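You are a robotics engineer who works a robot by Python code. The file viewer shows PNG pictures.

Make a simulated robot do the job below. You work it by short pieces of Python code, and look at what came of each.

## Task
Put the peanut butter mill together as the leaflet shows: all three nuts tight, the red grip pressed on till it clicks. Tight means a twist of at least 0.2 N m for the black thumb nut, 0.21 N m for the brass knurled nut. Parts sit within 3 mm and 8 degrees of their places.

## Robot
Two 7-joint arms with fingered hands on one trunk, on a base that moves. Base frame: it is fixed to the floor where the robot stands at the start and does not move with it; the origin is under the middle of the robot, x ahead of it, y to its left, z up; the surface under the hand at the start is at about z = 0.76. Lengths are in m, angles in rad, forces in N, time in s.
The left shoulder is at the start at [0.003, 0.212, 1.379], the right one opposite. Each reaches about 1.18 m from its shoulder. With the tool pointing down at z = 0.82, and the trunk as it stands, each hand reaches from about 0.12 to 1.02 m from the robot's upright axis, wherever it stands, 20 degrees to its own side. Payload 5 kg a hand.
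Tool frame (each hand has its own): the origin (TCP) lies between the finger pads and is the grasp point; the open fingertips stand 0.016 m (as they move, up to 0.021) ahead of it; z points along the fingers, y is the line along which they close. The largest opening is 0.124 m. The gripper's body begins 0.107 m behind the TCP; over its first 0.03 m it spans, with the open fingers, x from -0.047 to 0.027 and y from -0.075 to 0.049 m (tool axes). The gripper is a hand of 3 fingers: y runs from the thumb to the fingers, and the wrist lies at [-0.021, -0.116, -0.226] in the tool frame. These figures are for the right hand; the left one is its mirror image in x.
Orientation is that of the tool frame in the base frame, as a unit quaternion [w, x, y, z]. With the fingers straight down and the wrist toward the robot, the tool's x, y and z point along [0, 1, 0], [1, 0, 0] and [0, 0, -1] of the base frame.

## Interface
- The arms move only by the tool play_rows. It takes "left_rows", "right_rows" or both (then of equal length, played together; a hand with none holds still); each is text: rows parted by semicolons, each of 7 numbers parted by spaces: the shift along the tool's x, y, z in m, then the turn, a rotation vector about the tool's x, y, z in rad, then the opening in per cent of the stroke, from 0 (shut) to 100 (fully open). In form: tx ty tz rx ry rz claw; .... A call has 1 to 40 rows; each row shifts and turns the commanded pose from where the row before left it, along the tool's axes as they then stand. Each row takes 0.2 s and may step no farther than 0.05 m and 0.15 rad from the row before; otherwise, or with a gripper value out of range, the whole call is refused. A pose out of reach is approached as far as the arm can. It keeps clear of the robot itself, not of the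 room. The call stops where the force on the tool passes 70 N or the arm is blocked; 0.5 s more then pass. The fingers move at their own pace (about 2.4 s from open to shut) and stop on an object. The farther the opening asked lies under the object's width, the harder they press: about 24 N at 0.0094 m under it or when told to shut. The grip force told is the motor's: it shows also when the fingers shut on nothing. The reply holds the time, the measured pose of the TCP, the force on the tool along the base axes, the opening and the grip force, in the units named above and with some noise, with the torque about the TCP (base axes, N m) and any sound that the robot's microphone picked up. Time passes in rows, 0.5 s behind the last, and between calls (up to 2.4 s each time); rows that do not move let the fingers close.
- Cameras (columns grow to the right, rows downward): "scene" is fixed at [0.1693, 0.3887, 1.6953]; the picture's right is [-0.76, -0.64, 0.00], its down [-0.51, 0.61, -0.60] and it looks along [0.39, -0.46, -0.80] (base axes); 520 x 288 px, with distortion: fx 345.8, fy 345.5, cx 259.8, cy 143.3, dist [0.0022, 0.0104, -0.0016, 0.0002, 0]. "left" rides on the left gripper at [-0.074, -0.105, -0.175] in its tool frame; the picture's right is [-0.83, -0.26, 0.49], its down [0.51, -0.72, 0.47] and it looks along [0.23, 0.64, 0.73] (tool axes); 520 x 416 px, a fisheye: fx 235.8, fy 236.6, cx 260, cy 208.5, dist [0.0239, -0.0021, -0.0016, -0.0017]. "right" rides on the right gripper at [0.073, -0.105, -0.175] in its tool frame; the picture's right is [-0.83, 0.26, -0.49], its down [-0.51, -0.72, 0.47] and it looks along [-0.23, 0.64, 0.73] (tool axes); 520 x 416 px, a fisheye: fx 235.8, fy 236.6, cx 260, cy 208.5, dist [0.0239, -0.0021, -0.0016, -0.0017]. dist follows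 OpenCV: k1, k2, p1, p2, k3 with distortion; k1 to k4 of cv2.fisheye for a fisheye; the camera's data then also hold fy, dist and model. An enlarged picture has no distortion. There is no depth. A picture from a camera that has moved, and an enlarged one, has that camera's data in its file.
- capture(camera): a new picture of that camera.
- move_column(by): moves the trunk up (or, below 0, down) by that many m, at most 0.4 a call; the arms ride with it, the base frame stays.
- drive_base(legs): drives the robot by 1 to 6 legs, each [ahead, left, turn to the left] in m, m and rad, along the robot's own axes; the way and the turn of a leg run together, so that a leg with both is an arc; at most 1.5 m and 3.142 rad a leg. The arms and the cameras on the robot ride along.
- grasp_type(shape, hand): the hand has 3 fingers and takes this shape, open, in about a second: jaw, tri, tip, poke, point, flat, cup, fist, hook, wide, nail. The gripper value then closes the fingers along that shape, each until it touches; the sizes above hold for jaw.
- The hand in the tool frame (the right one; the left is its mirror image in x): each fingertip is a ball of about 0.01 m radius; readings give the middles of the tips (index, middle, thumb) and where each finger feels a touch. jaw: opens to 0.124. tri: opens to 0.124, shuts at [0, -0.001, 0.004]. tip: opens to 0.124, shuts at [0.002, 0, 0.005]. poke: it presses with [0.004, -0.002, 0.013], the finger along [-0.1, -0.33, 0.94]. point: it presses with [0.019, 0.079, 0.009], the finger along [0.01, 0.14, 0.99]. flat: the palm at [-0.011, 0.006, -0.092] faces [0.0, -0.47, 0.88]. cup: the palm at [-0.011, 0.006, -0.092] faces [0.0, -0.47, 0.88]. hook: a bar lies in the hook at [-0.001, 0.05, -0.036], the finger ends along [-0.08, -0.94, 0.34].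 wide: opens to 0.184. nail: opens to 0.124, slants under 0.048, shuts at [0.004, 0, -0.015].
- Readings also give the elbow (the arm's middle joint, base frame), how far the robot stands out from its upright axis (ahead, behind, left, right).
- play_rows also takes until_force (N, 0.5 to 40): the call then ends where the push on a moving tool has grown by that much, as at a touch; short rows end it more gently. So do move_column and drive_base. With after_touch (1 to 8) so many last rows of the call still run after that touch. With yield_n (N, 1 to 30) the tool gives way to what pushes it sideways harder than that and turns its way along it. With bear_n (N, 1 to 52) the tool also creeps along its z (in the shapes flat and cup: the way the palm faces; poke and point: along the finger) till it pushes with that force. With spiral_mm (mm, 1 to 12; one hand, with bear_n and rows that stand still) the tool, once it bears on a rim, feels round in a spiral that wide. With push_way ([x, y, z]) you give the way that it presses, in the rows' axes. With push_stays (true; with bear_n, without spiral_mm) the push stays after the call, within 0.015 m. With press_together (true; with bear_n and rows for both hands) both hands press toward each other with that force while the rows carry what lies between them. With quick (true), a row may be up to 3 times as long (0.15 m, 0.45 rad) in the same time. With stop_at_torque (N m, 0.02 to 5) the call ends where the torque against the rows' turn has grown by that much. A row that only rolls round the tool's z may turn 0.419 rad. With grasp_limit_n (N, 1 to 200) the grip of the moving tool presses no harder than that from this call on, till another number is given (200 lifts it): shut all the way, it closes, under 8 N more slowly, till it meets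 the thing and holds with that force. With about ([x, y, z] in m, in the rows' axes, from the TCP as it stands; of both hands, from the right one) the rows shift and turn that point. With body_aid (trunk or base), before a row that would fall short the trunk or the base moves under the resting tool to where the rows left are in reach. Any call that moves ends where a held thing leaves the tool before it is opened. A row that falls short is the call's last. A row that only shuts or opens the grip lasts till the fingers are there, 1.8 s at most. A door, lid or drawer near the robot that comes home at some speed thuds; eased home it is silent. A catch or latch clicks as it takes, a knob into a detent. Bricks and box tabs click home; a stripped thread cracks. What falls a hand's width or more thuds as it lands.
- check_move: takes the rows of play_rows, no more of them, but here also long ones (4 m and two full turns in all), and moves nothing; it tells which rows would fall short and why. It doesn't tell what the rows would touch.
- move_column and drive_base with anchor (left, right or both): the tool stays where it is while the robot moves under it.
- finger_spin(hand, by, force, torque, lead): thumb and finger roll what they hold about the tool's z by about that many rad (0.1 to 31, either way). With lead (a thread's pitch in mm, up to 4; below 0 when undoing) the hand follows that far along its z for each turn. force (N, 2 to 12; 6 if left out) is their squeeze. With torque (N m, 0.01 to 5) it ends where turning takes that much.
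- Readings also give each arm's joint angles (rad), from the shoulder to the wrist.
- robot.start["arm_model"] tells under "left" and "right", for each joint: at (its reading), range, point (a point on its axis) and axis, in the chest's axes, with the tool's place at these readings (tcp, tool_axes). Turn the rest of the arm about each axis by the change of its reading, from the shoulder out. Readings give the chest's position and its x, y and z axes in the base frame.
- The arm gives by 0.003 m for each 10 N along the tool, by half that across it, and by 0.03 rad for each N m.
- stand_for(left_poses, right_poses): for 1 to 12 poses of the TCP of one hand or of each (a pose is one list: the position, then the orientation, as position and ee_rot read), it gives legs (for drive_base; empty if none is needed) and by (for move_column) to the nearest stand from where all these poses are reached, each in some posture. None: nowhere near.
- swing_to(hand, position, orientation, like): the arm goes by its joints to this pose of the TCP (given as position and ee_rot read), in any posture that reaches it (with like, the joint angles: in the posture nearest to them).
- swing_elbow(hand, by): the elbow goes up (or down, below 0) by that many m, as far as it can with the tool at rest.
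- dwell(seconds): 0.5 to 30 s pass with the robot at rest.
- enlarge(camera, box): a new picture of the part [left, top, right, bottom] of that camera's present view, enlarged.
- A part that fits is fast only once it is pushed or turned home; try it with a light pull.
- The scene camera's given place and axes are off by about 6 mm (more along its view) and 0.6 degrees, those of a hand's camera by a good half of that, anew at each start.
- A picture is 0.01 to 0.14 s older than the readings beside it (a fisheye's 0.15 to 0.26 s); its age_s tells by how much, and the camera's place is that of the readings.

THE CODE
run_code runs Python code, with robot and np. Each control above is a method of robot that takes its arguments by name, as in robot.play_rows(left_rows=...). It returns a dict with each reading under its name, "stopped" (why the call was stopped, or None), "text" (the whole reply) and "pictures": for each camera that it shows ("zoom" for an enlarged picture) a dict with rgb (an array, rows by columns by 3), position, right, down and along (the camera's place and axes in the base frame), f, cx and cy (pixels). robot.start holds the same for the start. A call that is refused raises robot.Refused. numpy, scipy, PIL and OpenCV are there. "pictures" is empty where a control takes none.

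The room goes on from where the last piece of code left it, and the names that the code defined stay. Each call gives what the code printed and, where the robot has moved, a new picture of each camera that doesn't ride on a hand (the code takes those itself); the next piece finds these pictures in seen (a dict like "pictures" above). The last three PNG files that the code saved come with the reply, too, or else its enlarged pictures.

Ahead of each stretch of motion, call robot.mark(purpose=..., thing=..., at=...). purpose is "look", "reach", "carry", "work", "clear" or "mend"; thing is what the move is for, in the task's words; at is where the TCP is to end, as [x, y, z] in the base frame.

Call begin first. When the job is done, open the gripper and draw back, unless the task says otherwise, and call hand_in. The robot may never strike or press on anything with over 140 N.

Request:
begin()

```text
The code runs in /workdir/runs/start0.
t: 0.0
left_position: [0.8177, 0.1532, 1.1125]
left_ee_rot: [-0.001, 0.707, 0.707, 0.0]
left_contact_force: [0.3, 1.4, -0.8]
left_ft_torque: [-0.01, 0.0, 0.03]
left_finger_gap: 0.1236
left_grasp_force: 0.0
left_shape: jaw
left_fingertips: [[-0.0089, 0.071, 0.0037], [0.0164, 0.0709, 0.0045], [0.0006, -0.0724, 0.0015]]
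left_joint angles: [0.983, 0.346, -0.489, 1.573, 0.407, -1.609, 0.459]
left_elbow: [0.3725, 0.3555, 1.109]
right_position: [0.5098, -0.4325, 1.0854]
right_ee_rot: [-0.001, 0.707, 0.707, 0.001]
right_contact_force: [-1.2, 0.1, -0.6]
right_ft_torque: [-0.04, 0.0, 0.03]
right_finger_gap: 0.1236
right_grasp_force: 0.0
right_shape: jaw
right_fingertips: [[0.0091, 0.0714, 0.0041], [-0.0158, 0.0721, 0.0055], [0.0008, -0.0718, 0.002]]
right_joint angles: [0.195, 0.7, 0.304, 2.244, 0.756, -1.7, 0.227]
right_elbow: [0.0618, -0.5259, 1.0194]
trunk travel left (down, up): [-0.563, 0.0]
robot x, y, heading: [-0.0028, -0.0016, -0.002]
stands out: [0.914, 0.26, 0.448, 0.617]
chest position: [-0.0168, 0.0011, 1.381]
chest axes: [[0.9931, 0.0, -0.1172], [0.0, 1.0, 0.0], [0.1172, 0.0, 0.9931]]
at 0 s; pictures: scene
```

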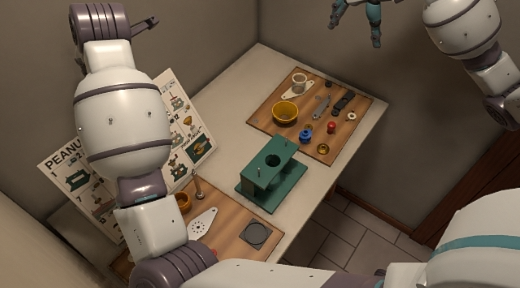

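```python
from PIL import Image
import json
print(robot.start.keys())
print(robot.start['arm_model'])
def save(p,name,scale=1):
    im=Image.fromarray(p['rgb'])
    if scale!=1: im=im.resize((int(im.width*scale),int(im.height*scale)),Image.LANCZOS)
    im.save(name)
rl=robot.capture(camera='left'); rr=robot.capture(camera='right')
print(rl['text'])
print({k:(v if k!='rgb' else v.shape) for k,v in rl['pictures']['left'].items()})
save(rl['pictures']['left'],'l.png',2); save(rr['pictures']['right'],'r.png',2)
save(robot.start['pictures']['scene'],'s.png',3)
```

```text
dict_keys(['stopped', 'text', 't', 'left_position', 'left_ee_rot', 'left_contact_force', 'left_ft_torque', 'left_finger_gap', 'left_grasp_force', 'left_shape', 'left_fingertips', 'left_joint angles', 'left_elbow', 'right_position', 'right_ee_rot', 'right_contact_force', 'right_ft_torque', 'right_finger_gap', 'right_grasp_force', 'right_shape', 'right_fingertips', 'right_joint angles', 'right_elbow', 'trunk travel left (down, up)', 'robot x, y, heading', 'stands out', 'chest position', 'chest axes', 'pictures', 'arm_model'])
{'left': {'at': [0.98332, 0.34627, -0.48939, 1.57202, 0.40631, -1.60919, 0.45885], 'range': [[-1.15192, 2.96706], [-0.40143, 2.56563], [-2.56563, 2.56563], [0.03491, 2.51327], [-2.86234, 2.86234], [-2.00713, 2.00713], [-3.00197, 3.00197]], 'point': [[0.02, 0.1279, 0.0], [0.02, 0.2117, 0.0], [0.1324, 0.2604, -0.0748], [0.4169, 0.3582, -0.2262], [0.5328, 0.3079, -0.1535], [0.7193, 0.175, 0.0408], [0.7573, 0.175, 0.001]], 'axis': [[0.0, -1.0, 0.0], [0.5542, 0.0, 0.8324], [-0.783, -0.3394, 0.5213], [-0.0111, -0.8303, -0.5573], [-0.621, 0.4425, -0.6469], [-0.32, -0.8966, -0.3061], [-0.6911, -0.0001, 0.7227]], 'slides': [False, False, False, False, False, False, False], 'tcp': [0.8607, 0.1536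, -0.1696], 'tool_axes': [[-0.0001, 1.0, 0.0], [0.9931, 0.0001, 0.117], [0.117, 0.0, -0.9931]]}, 'right': {'at': [0.196, 0.69953, 0.30421, 2.2438, 0.75503, -1.7003, 0.22637], 'range': [[-1.15192, 2.96706], [-0.40143, 2.56563], [-2.56563, 2.56563], [0.03491, 2.51327], [-2.86234, 2.86234], [-2.00713, 2.00713], [-3.00197, 3.00197]], 'point': [[0.02, -0.128, 0.0], [0.02, -0.2117, 0.0], [0.0414, -0.3042, -0.1077], [0.1235, -0.528, -0.3455], [0.2339, -0.5198, -0.2507], [0.417, -0.4531, -0.0221], [0.455, -0.4531, -0.0619]], 'axis': [[0.0, -1.0, 0.0], [-0.9808, 0.0, -0.1948], [0.149, -0.6439, -0.7504], [-0.4135, -0.73, 0.5442], [0.6095, 0.2221, 0.761], [0.1624, -0.9746, 0.1544], [0.6908, 0.0005, -0.723]], 'slides': [False, False, False, False, False, False, False], 'tcp': [0.5583, -0.4316, -0.2326], 'tool_axes': [[-0.0001, 1.0, 0.0006], [0.9932, 0.0, 0.1166], [0.1166, 0.0006, -0.9932]]}}
taken
{'position': array([0.7122, 0.0801, 1.2867]), 'right': array([-0.2611, -0.8303, -0.4924]), 'down': array([-0.7227,  0.5063, -0.4705]), 'along': array([ 0.64  ,  0.2329, -0.7322]), 'f': 235.8, 'cx': 260.0, 'cy': 208.5, 'fy': 236.6, 'dist': array([ 0.0239, -0.0021, -0.0016, -0.0017]), 'model': 'fisheye', 'age_s': 0.222, 'rgb': (416, 520, 3)}
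at 0 s; pictures: l.png, r.png, s.png
```

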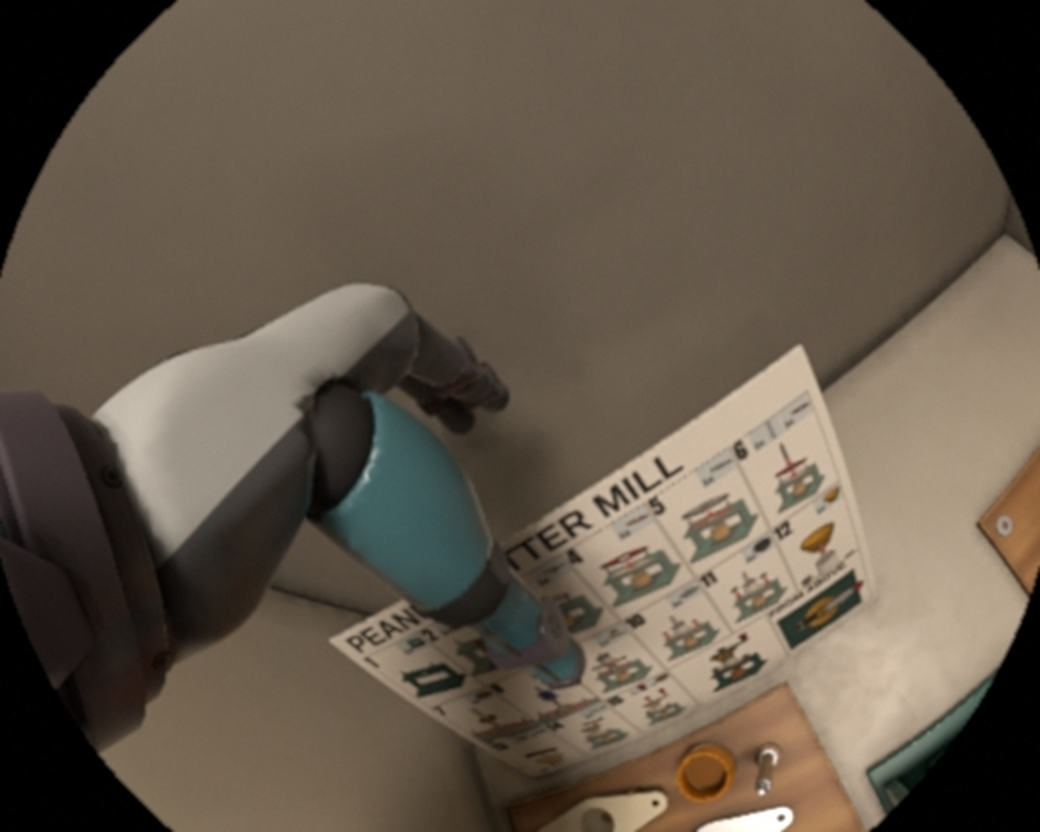

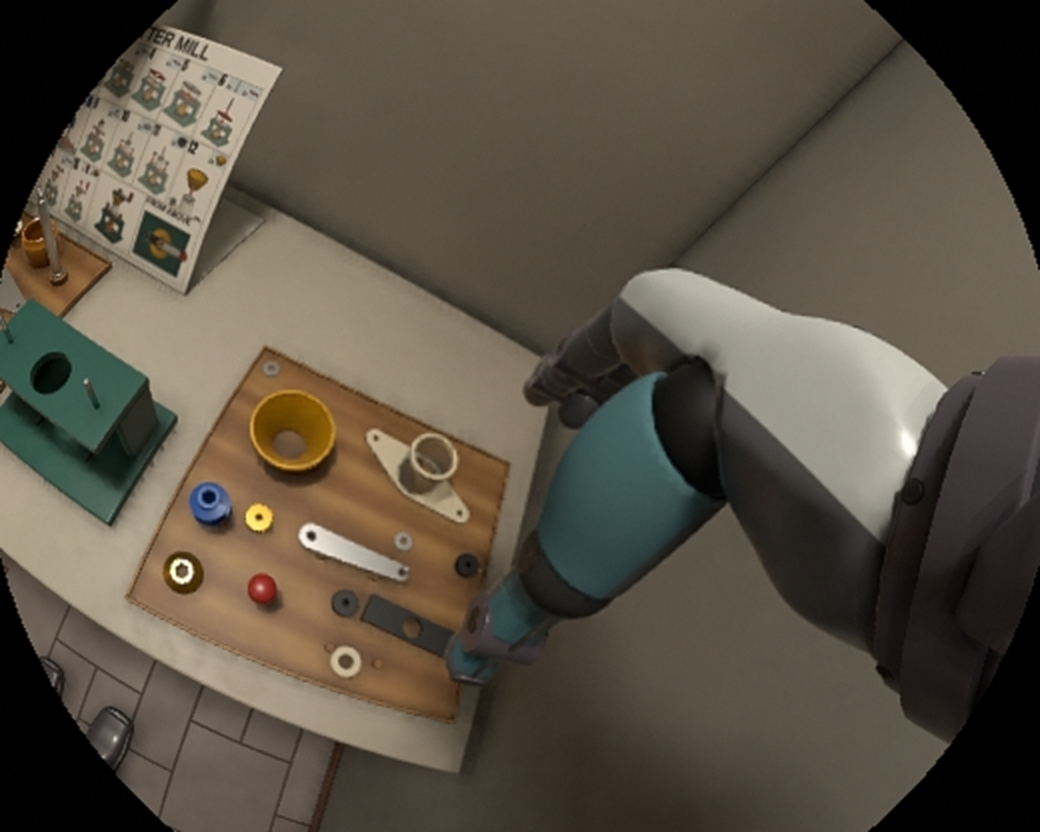

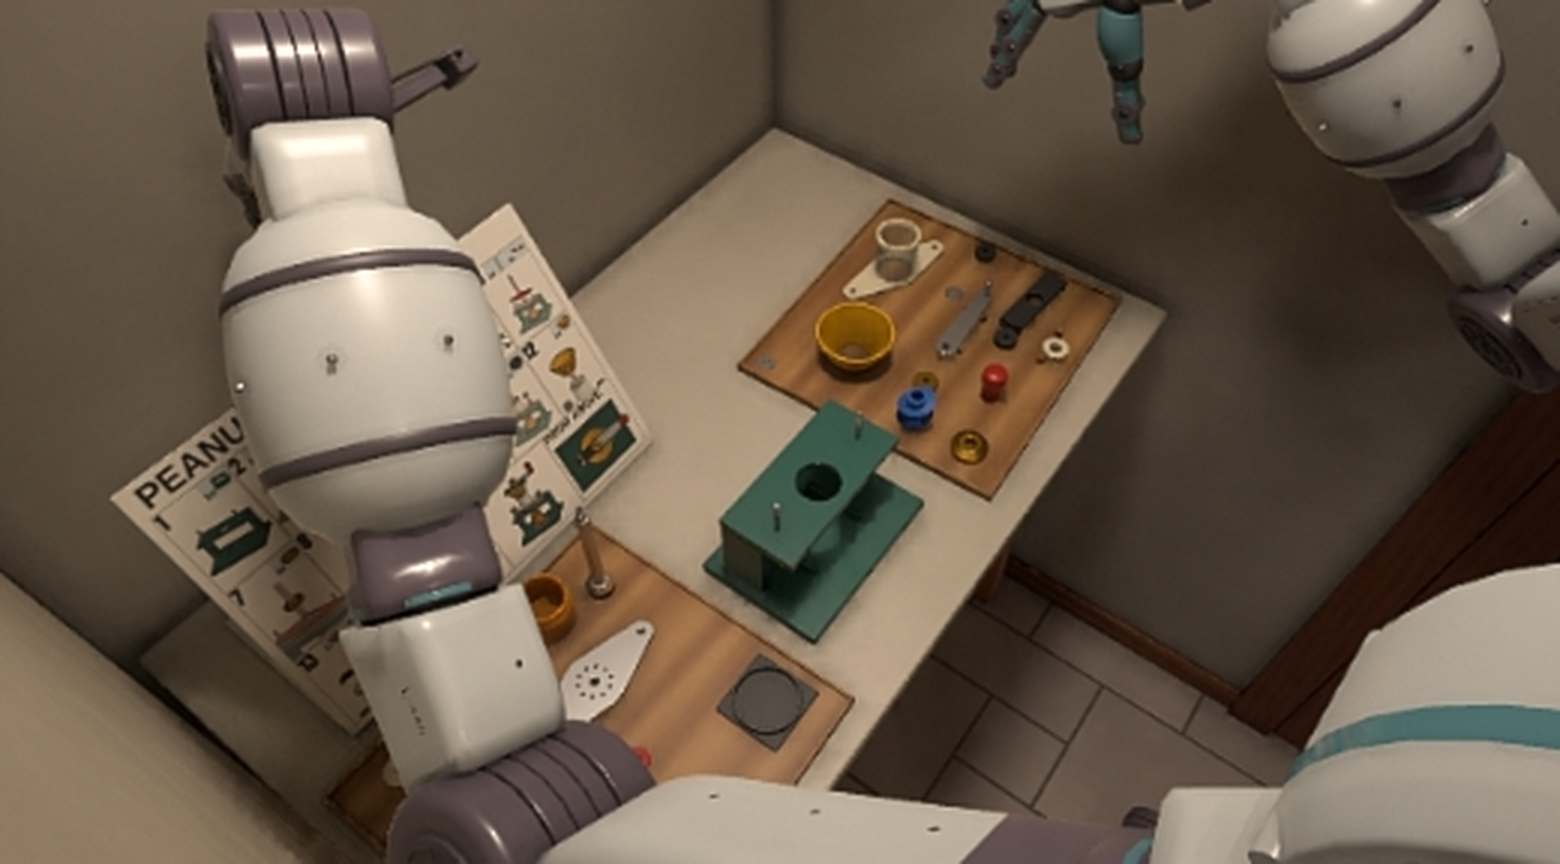

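```python
def zoom(cam,box,name=None,scale=1):
    r=robot.enlarge(camera=cam,box=[int(b) for b in box])
    p=r['pictures']['zoom']
    if name: save(p,name,scale)
    return p
p=zoom('left',[290,180,440,300],'a.png',2)
print({k:(v if k!='rgb' else v.shape) for k,v in p.items()})
p=zoom('left',[290,260,440,380],'b.png',2)
p=zoom('left',[170,280,320,400],'c.png',2)
```

```text
{'position': array([0.7122, 0.0801, 1.2867]), 'right': array([-0.2611, -0.8303, -0.4924]), 'down': array([-0.7227,  0.5063, -0.4705]), 'along': array([ 0.64  ,  0.2329, -0.7322]), 'f': 595.3, 'cx': -76.6, 'cy': 153.1, 'age_s': 0.222, 'rgb': (520, 520, 3)}
at 0 s; pictures: a.png, b.png, c.png
```

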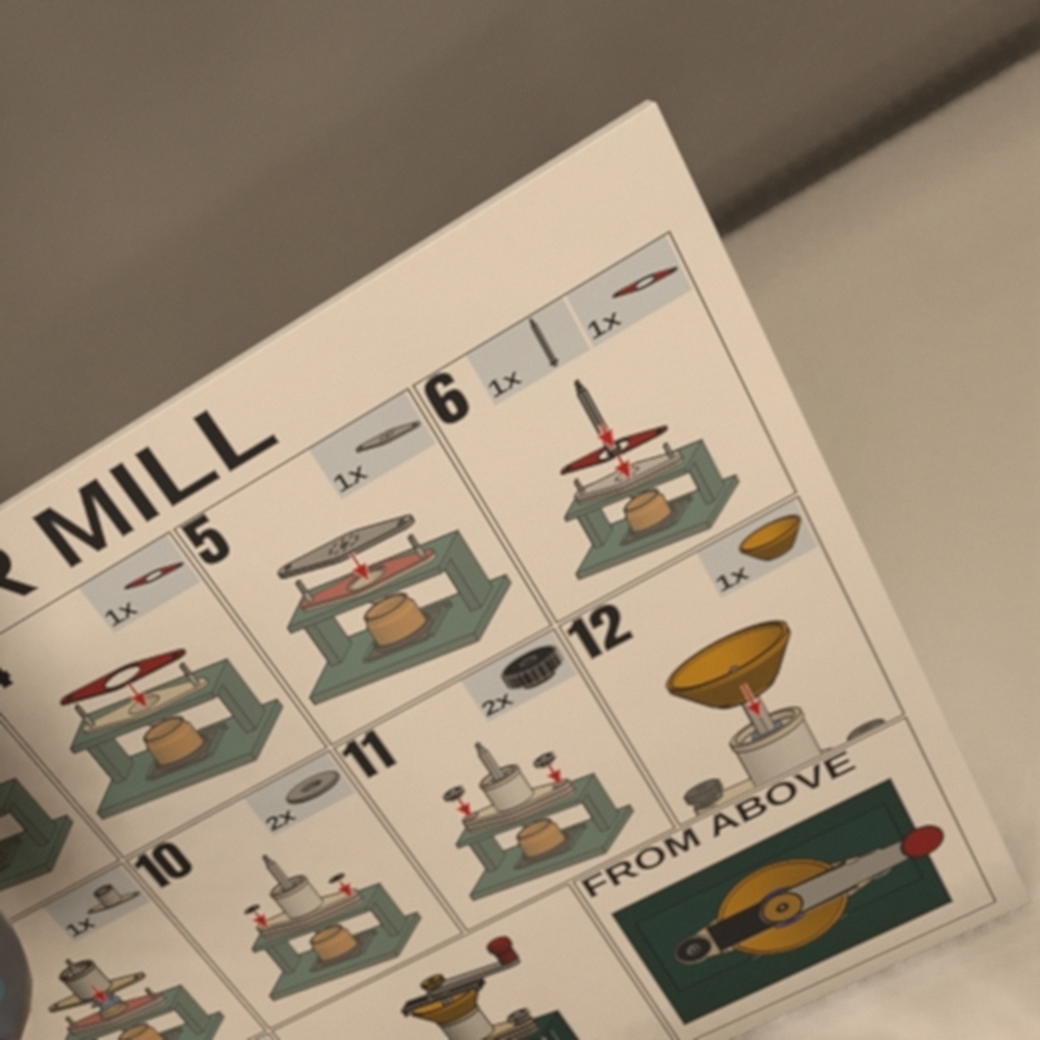

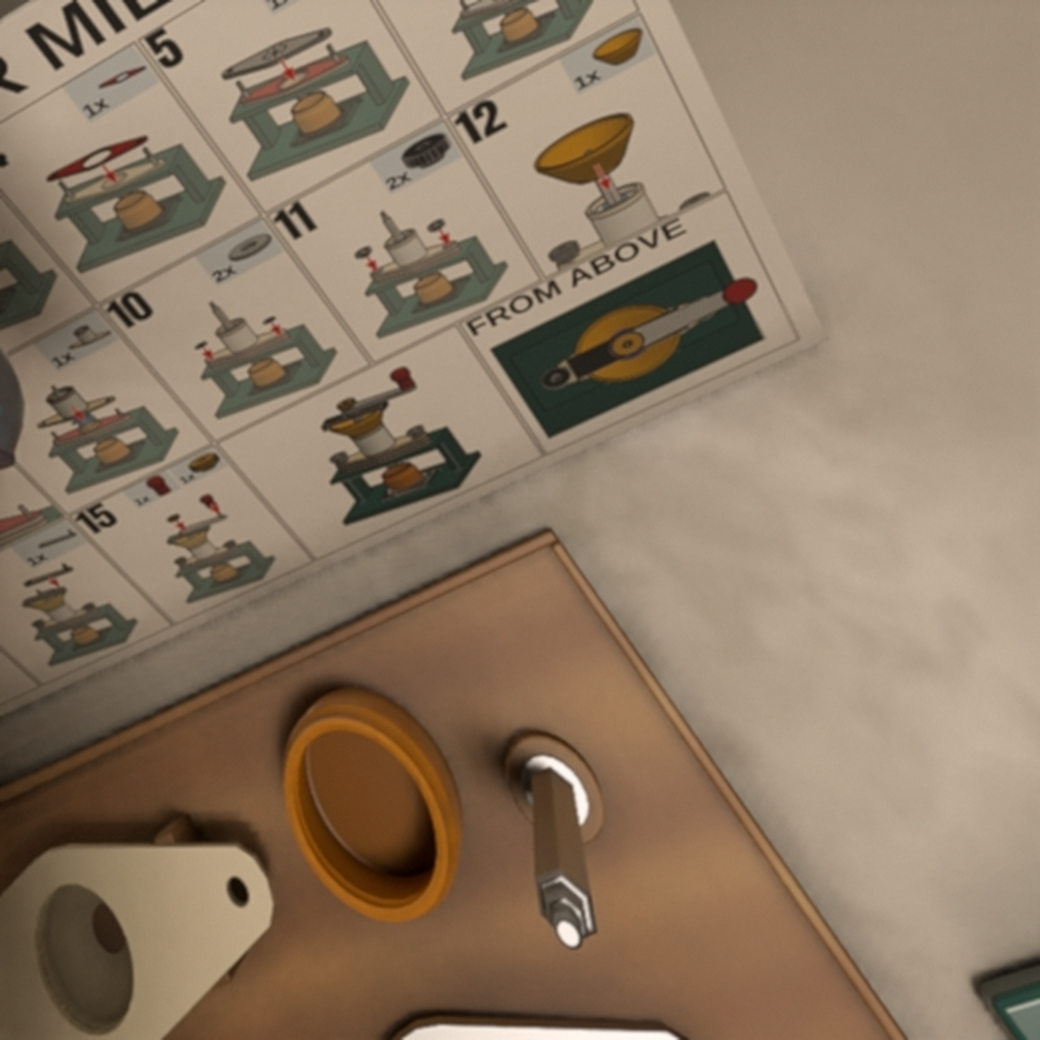

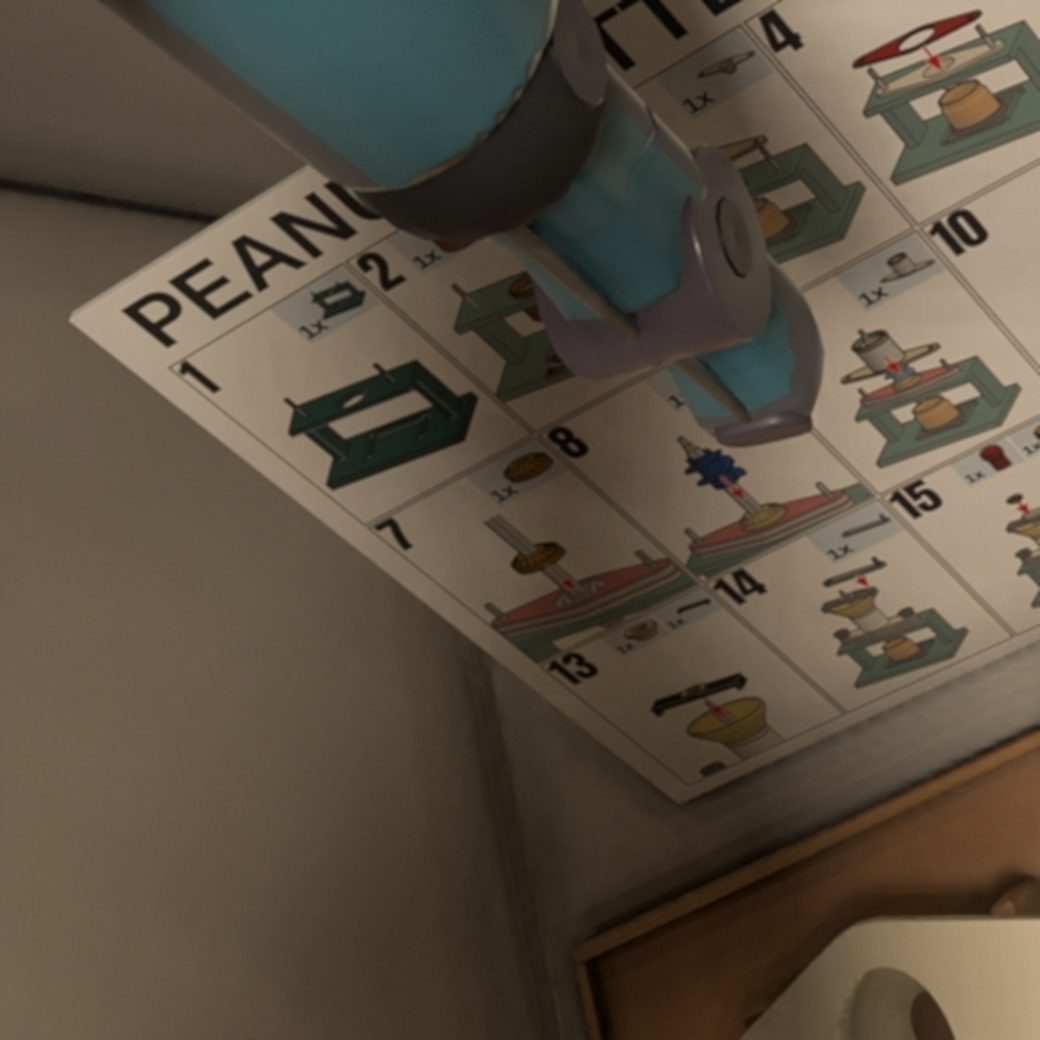

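```python
import cv2
def rotsave(p,name,ang,scale=2):
    im=Image.fromarray(p['rgb']).resize((int(p['rgb'].shape[1]*scale),int(p['rgb'].shape[0]*scale)),Image.LANCZOS).rotate(ang,Image.BICUBIC,expand=False)
    im.save(name)
rotsave(zoom('left',[345,185,425,265]),'a.png',-25)
rotsave(zoom('left',[280,215,360,295]),'b.png',-25)
rotsave(zoom('left',[335,245,435,345]),'c.png',-25)
```

```text
at 0 s; pictures: a.png, b.png, c.png
```

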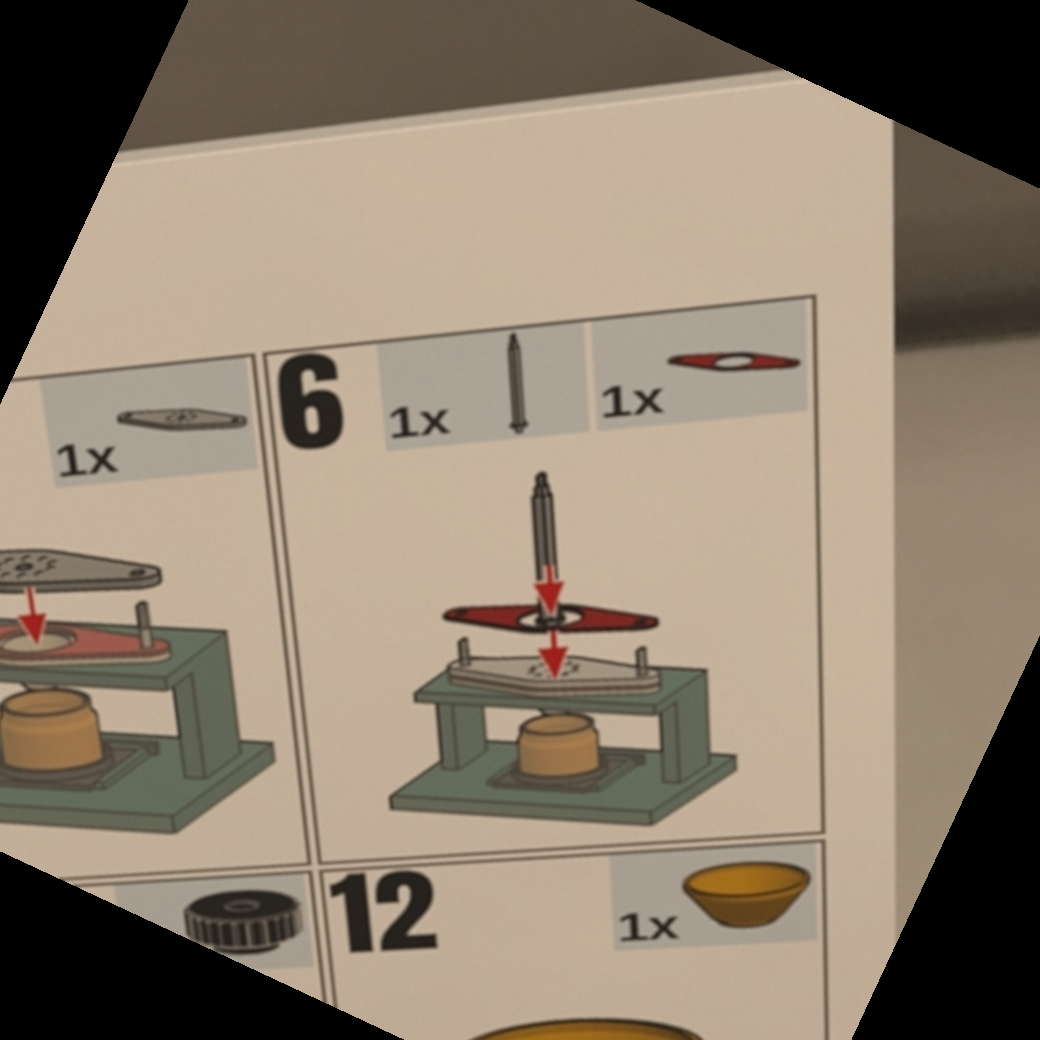

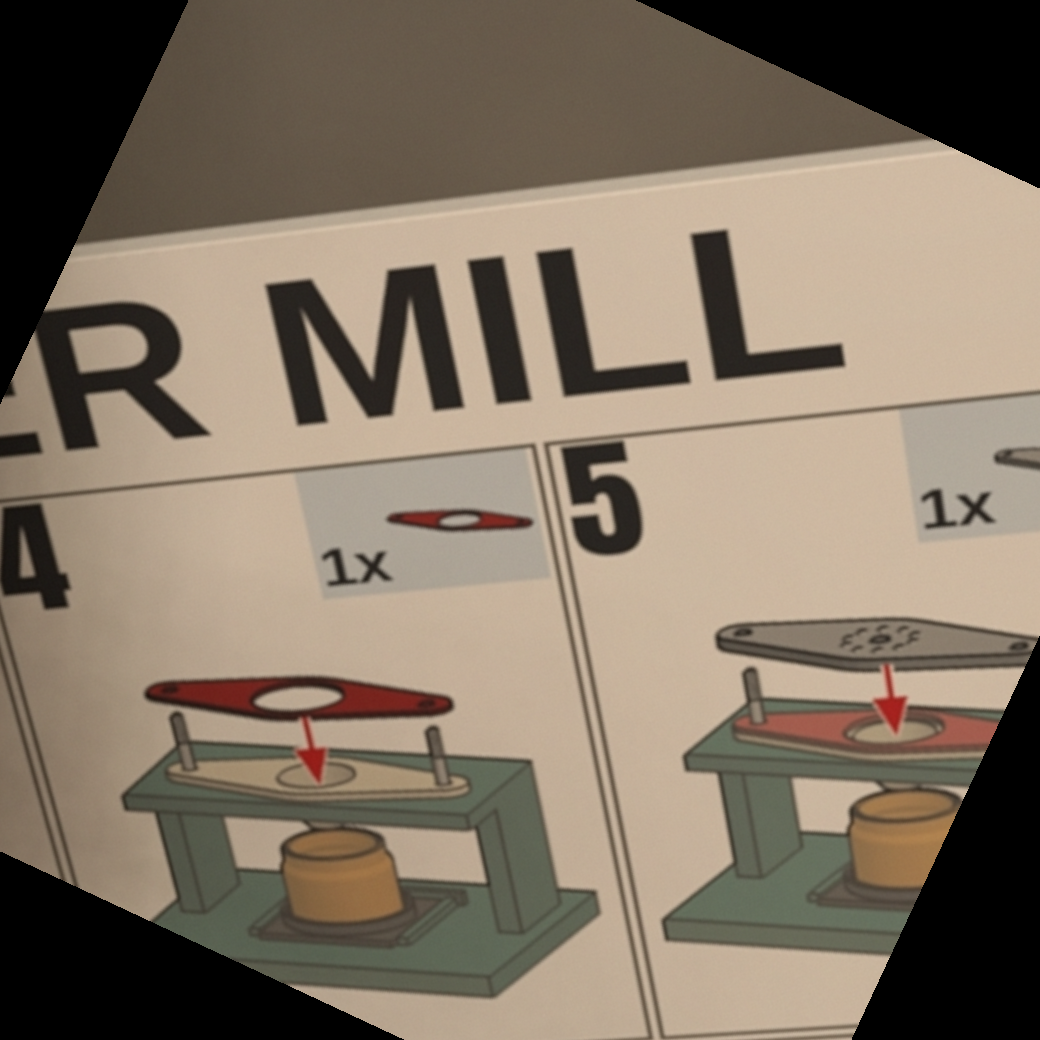

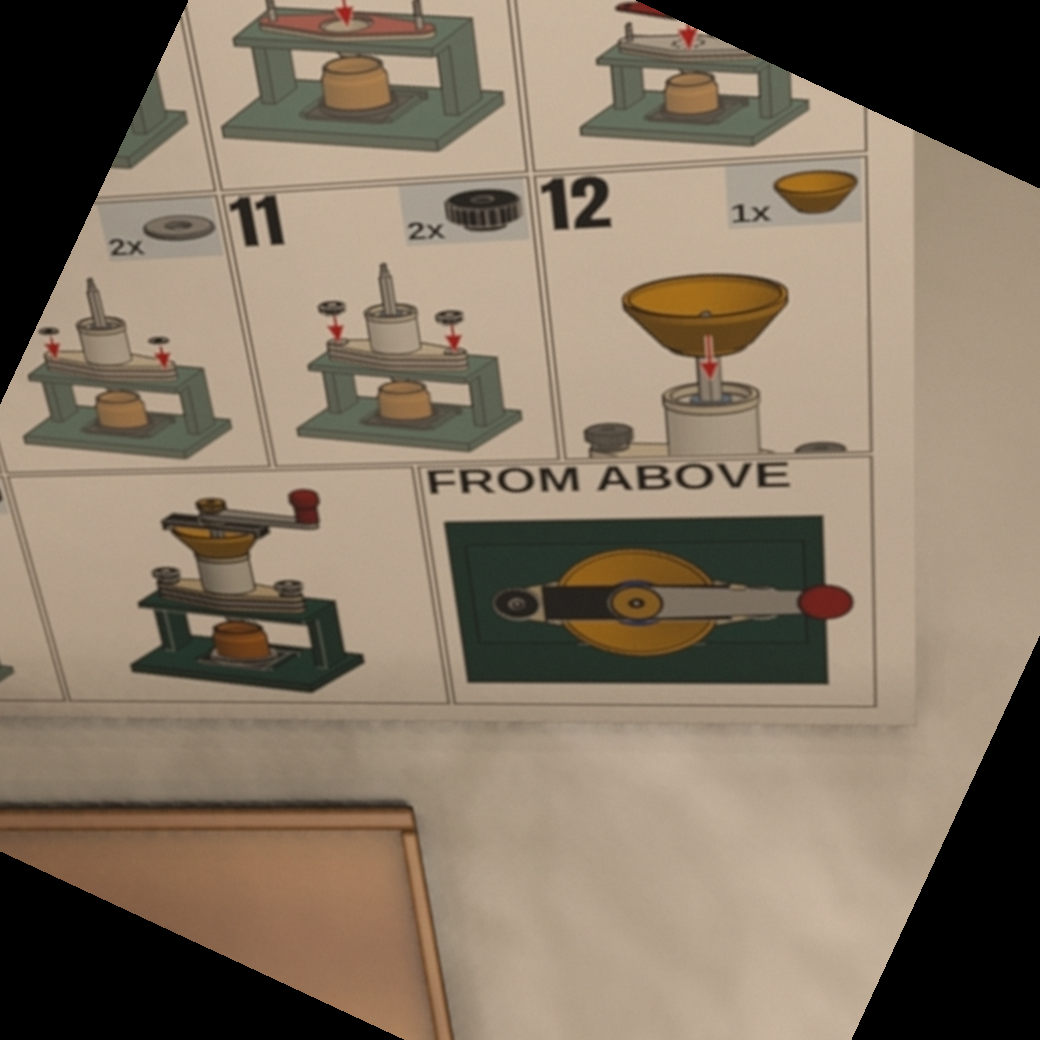

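```python
rotsave(zoom('left',[230,325,300,395]),'a.png',-25)
rotsave(zoom('left',[280,305,350,375]),'b.png',-25)
rotsave(zoom('left',[320,290,390,360]),'c.png',-25)
```

```text
at 0 s; pictures: a.png, b.png, c.png
```

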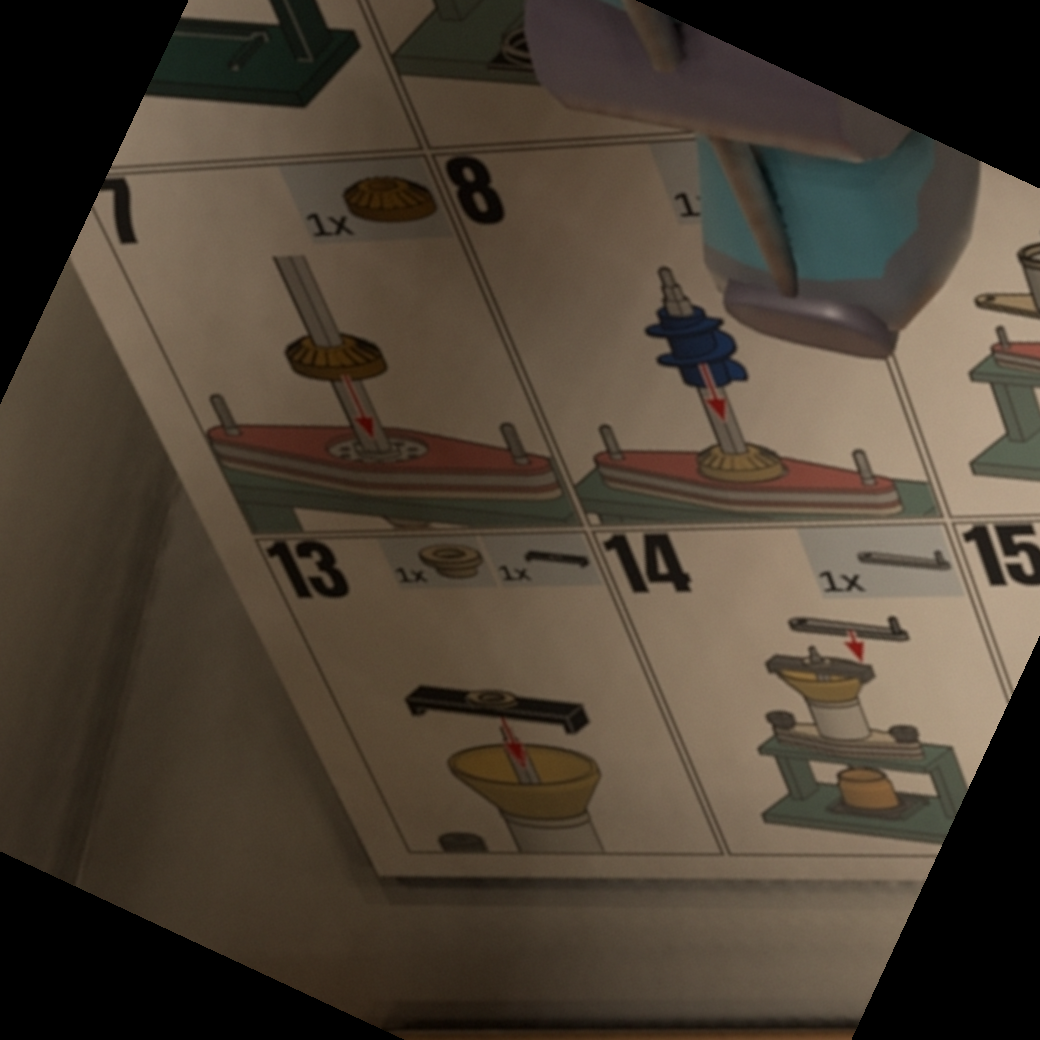

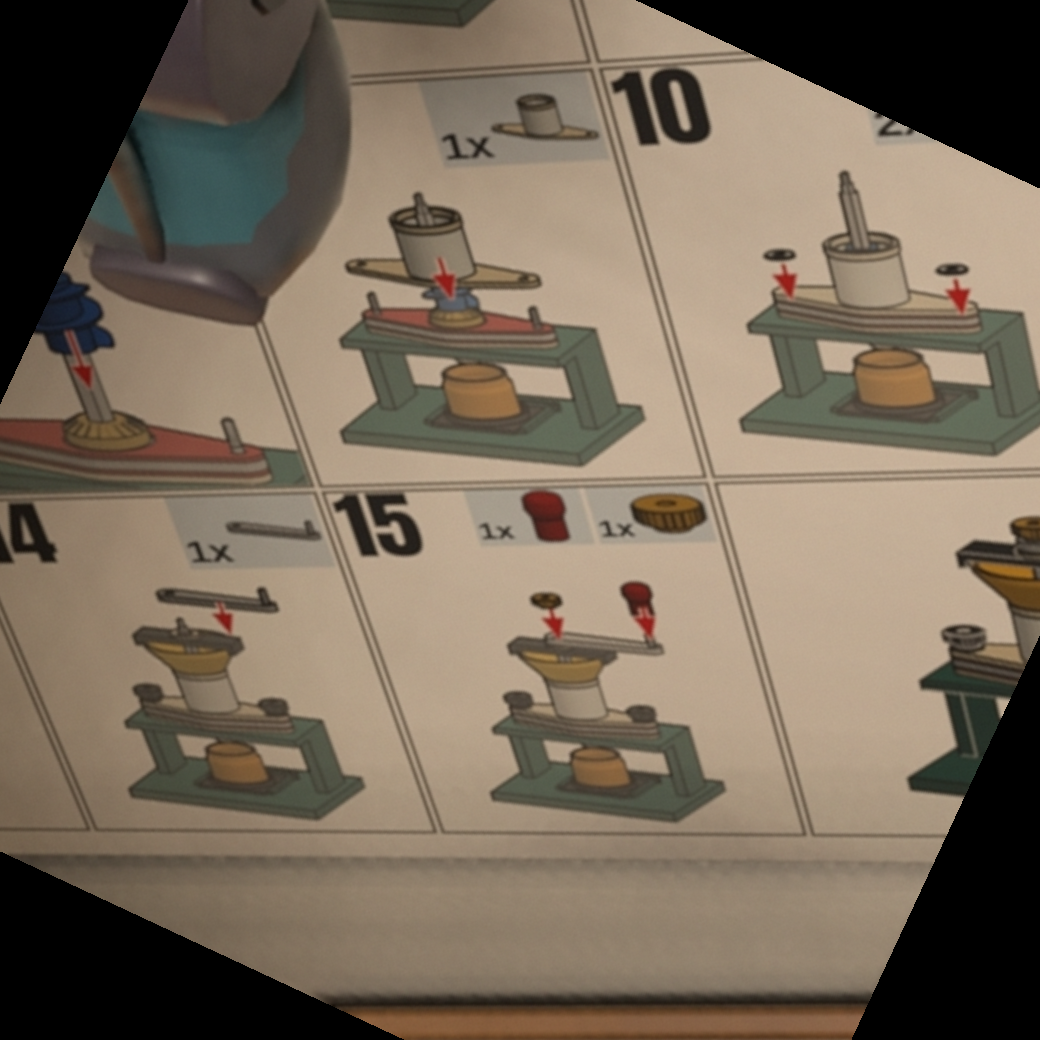

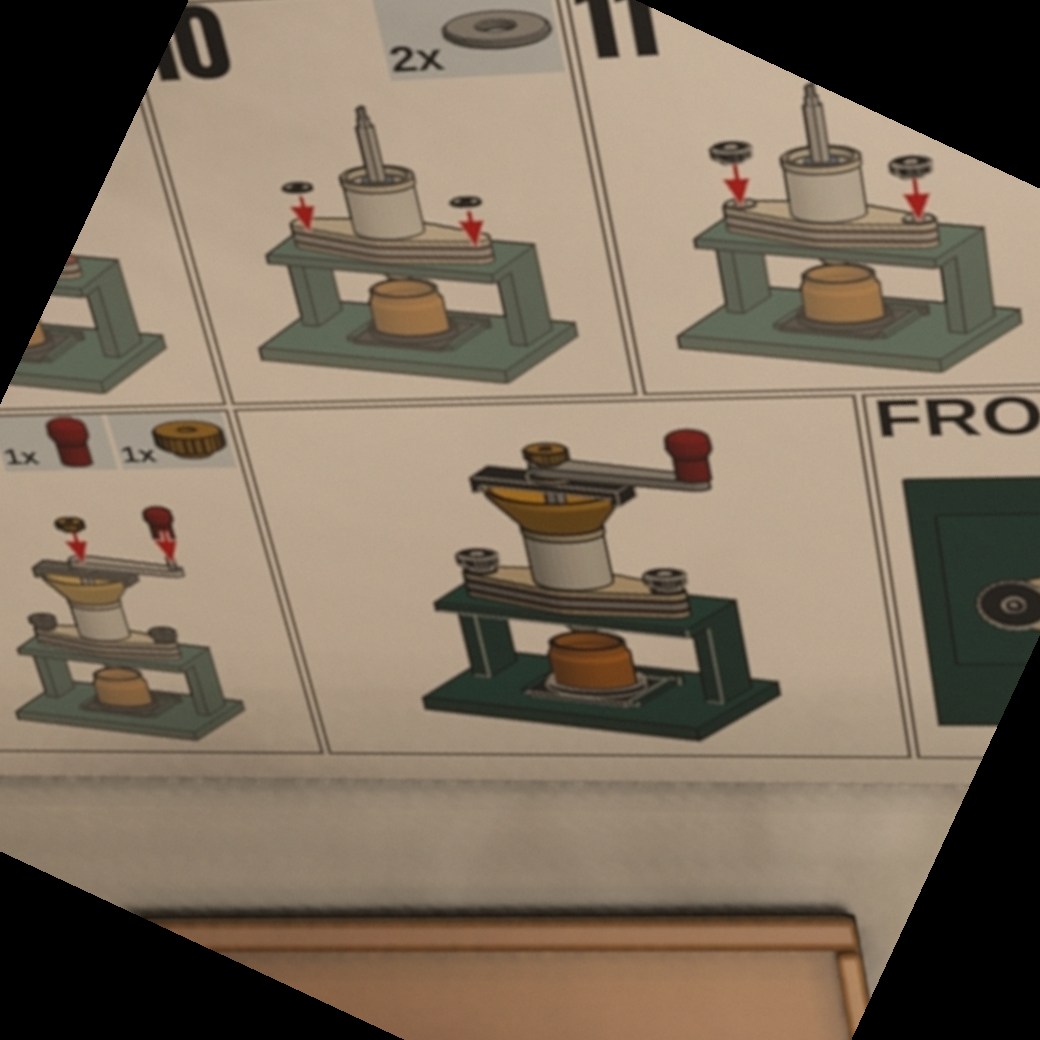

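```python
rotsave(zoom('right',[20,15,145,150]),'a.png',25)
save(zoom('right',[60,170,260,370]),'b.png',2)
save(zoom('right',[0,100,110,270]),'c.png',2)
```

```text
at 0 s; pictures: a.png, b.png, c.png
```

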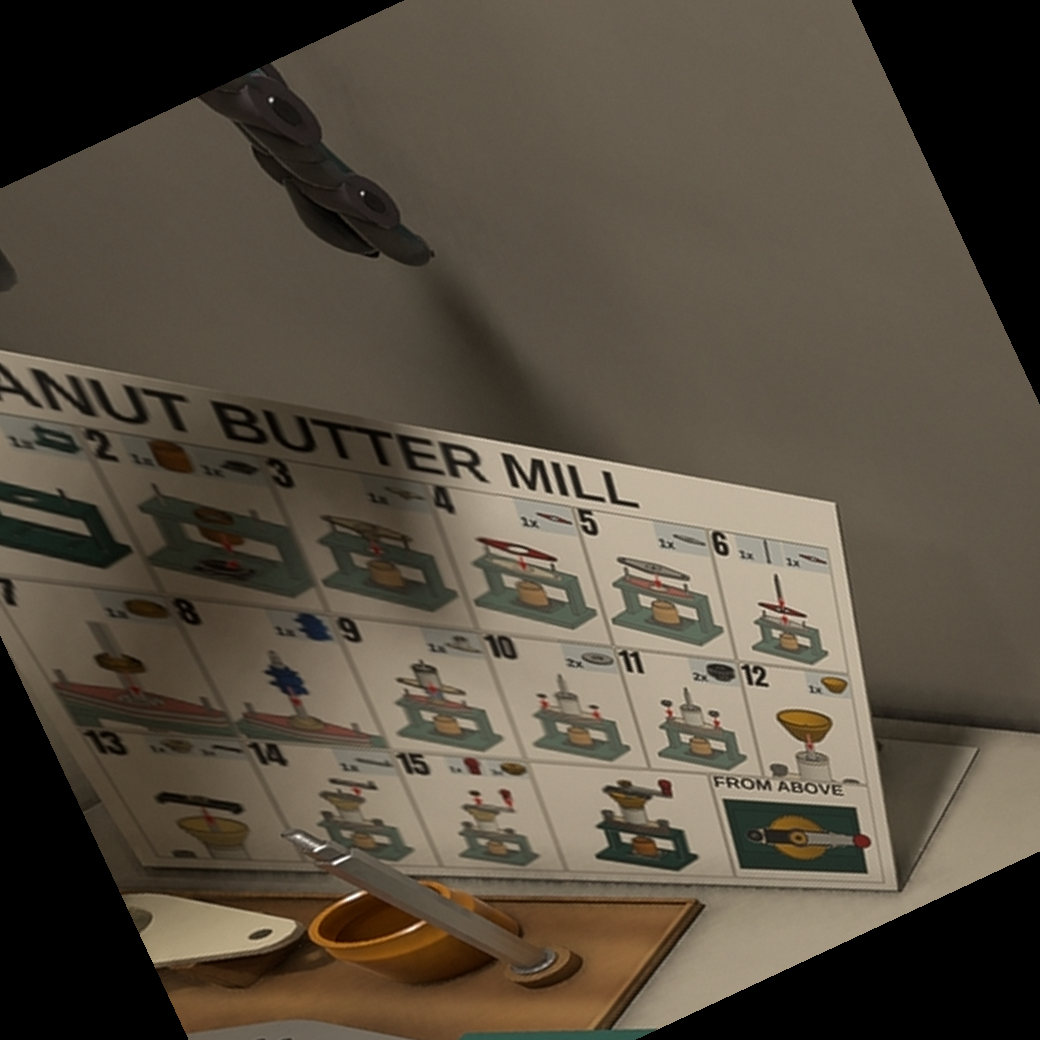

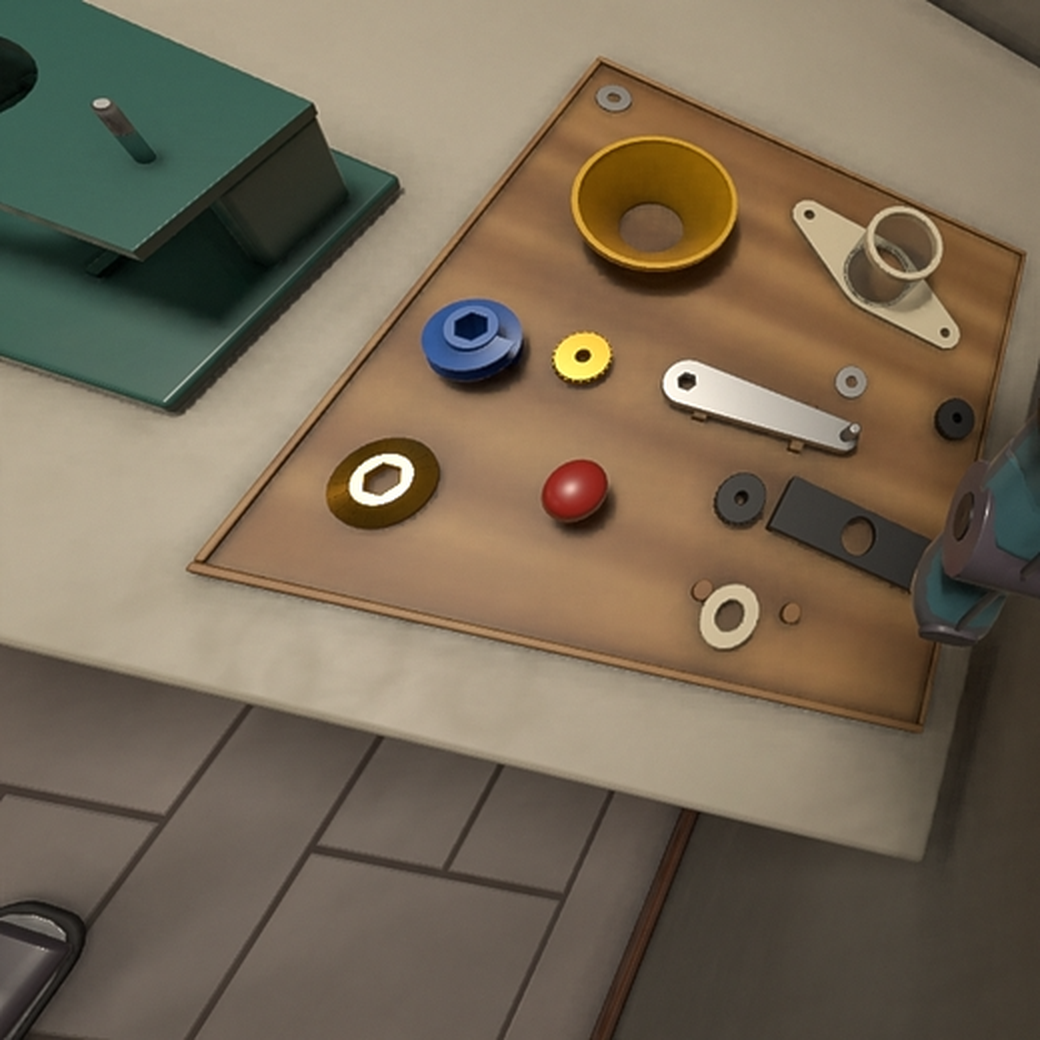

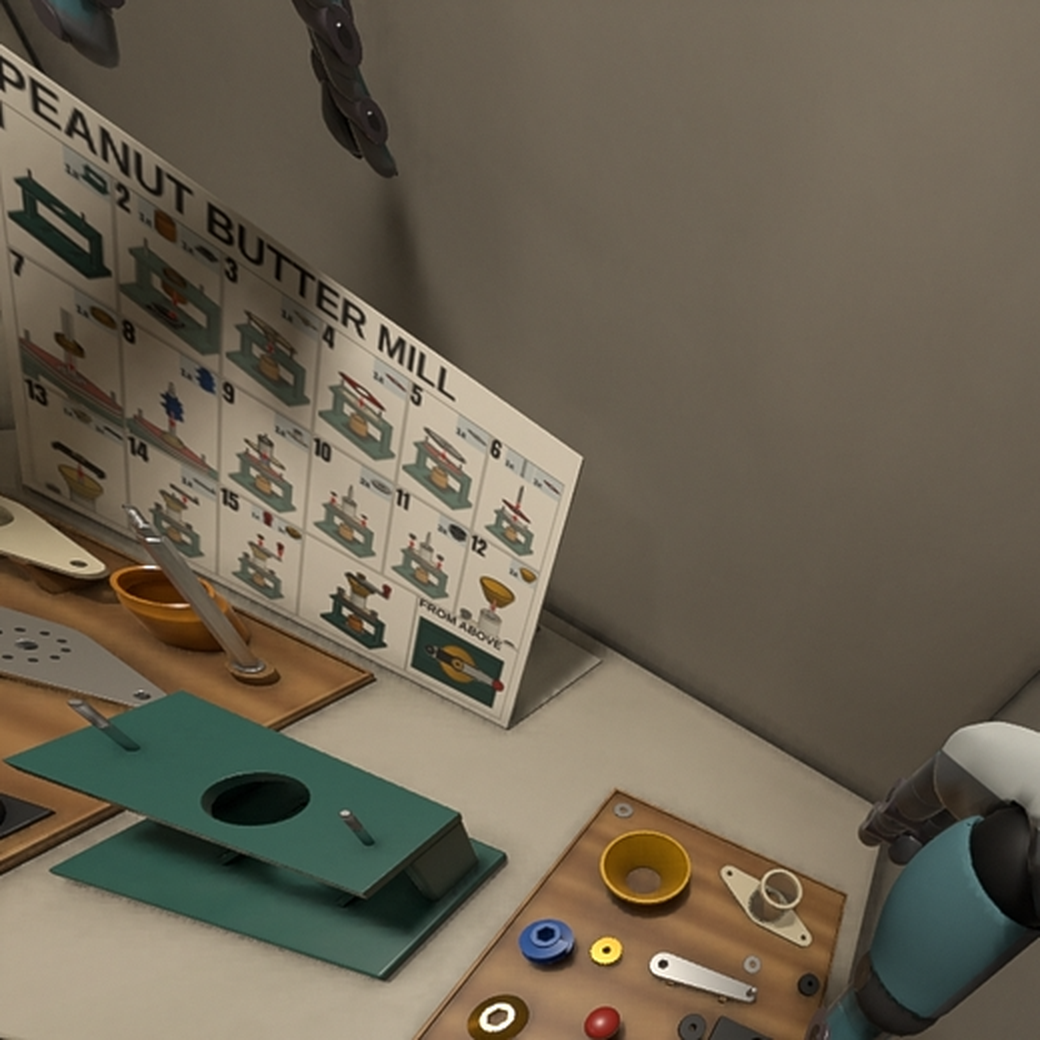

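```python
rotsave(zoom('right',[35,10,80,55]),'a.png',25)
save(zoom('scene',[35,130,115,210]),'b.png',2)
rotsave(zoom('left',[190,290,270,370]),'c.png',-25)
```

```text
at 0 s; pictures: a.png, b.png, c.png
```

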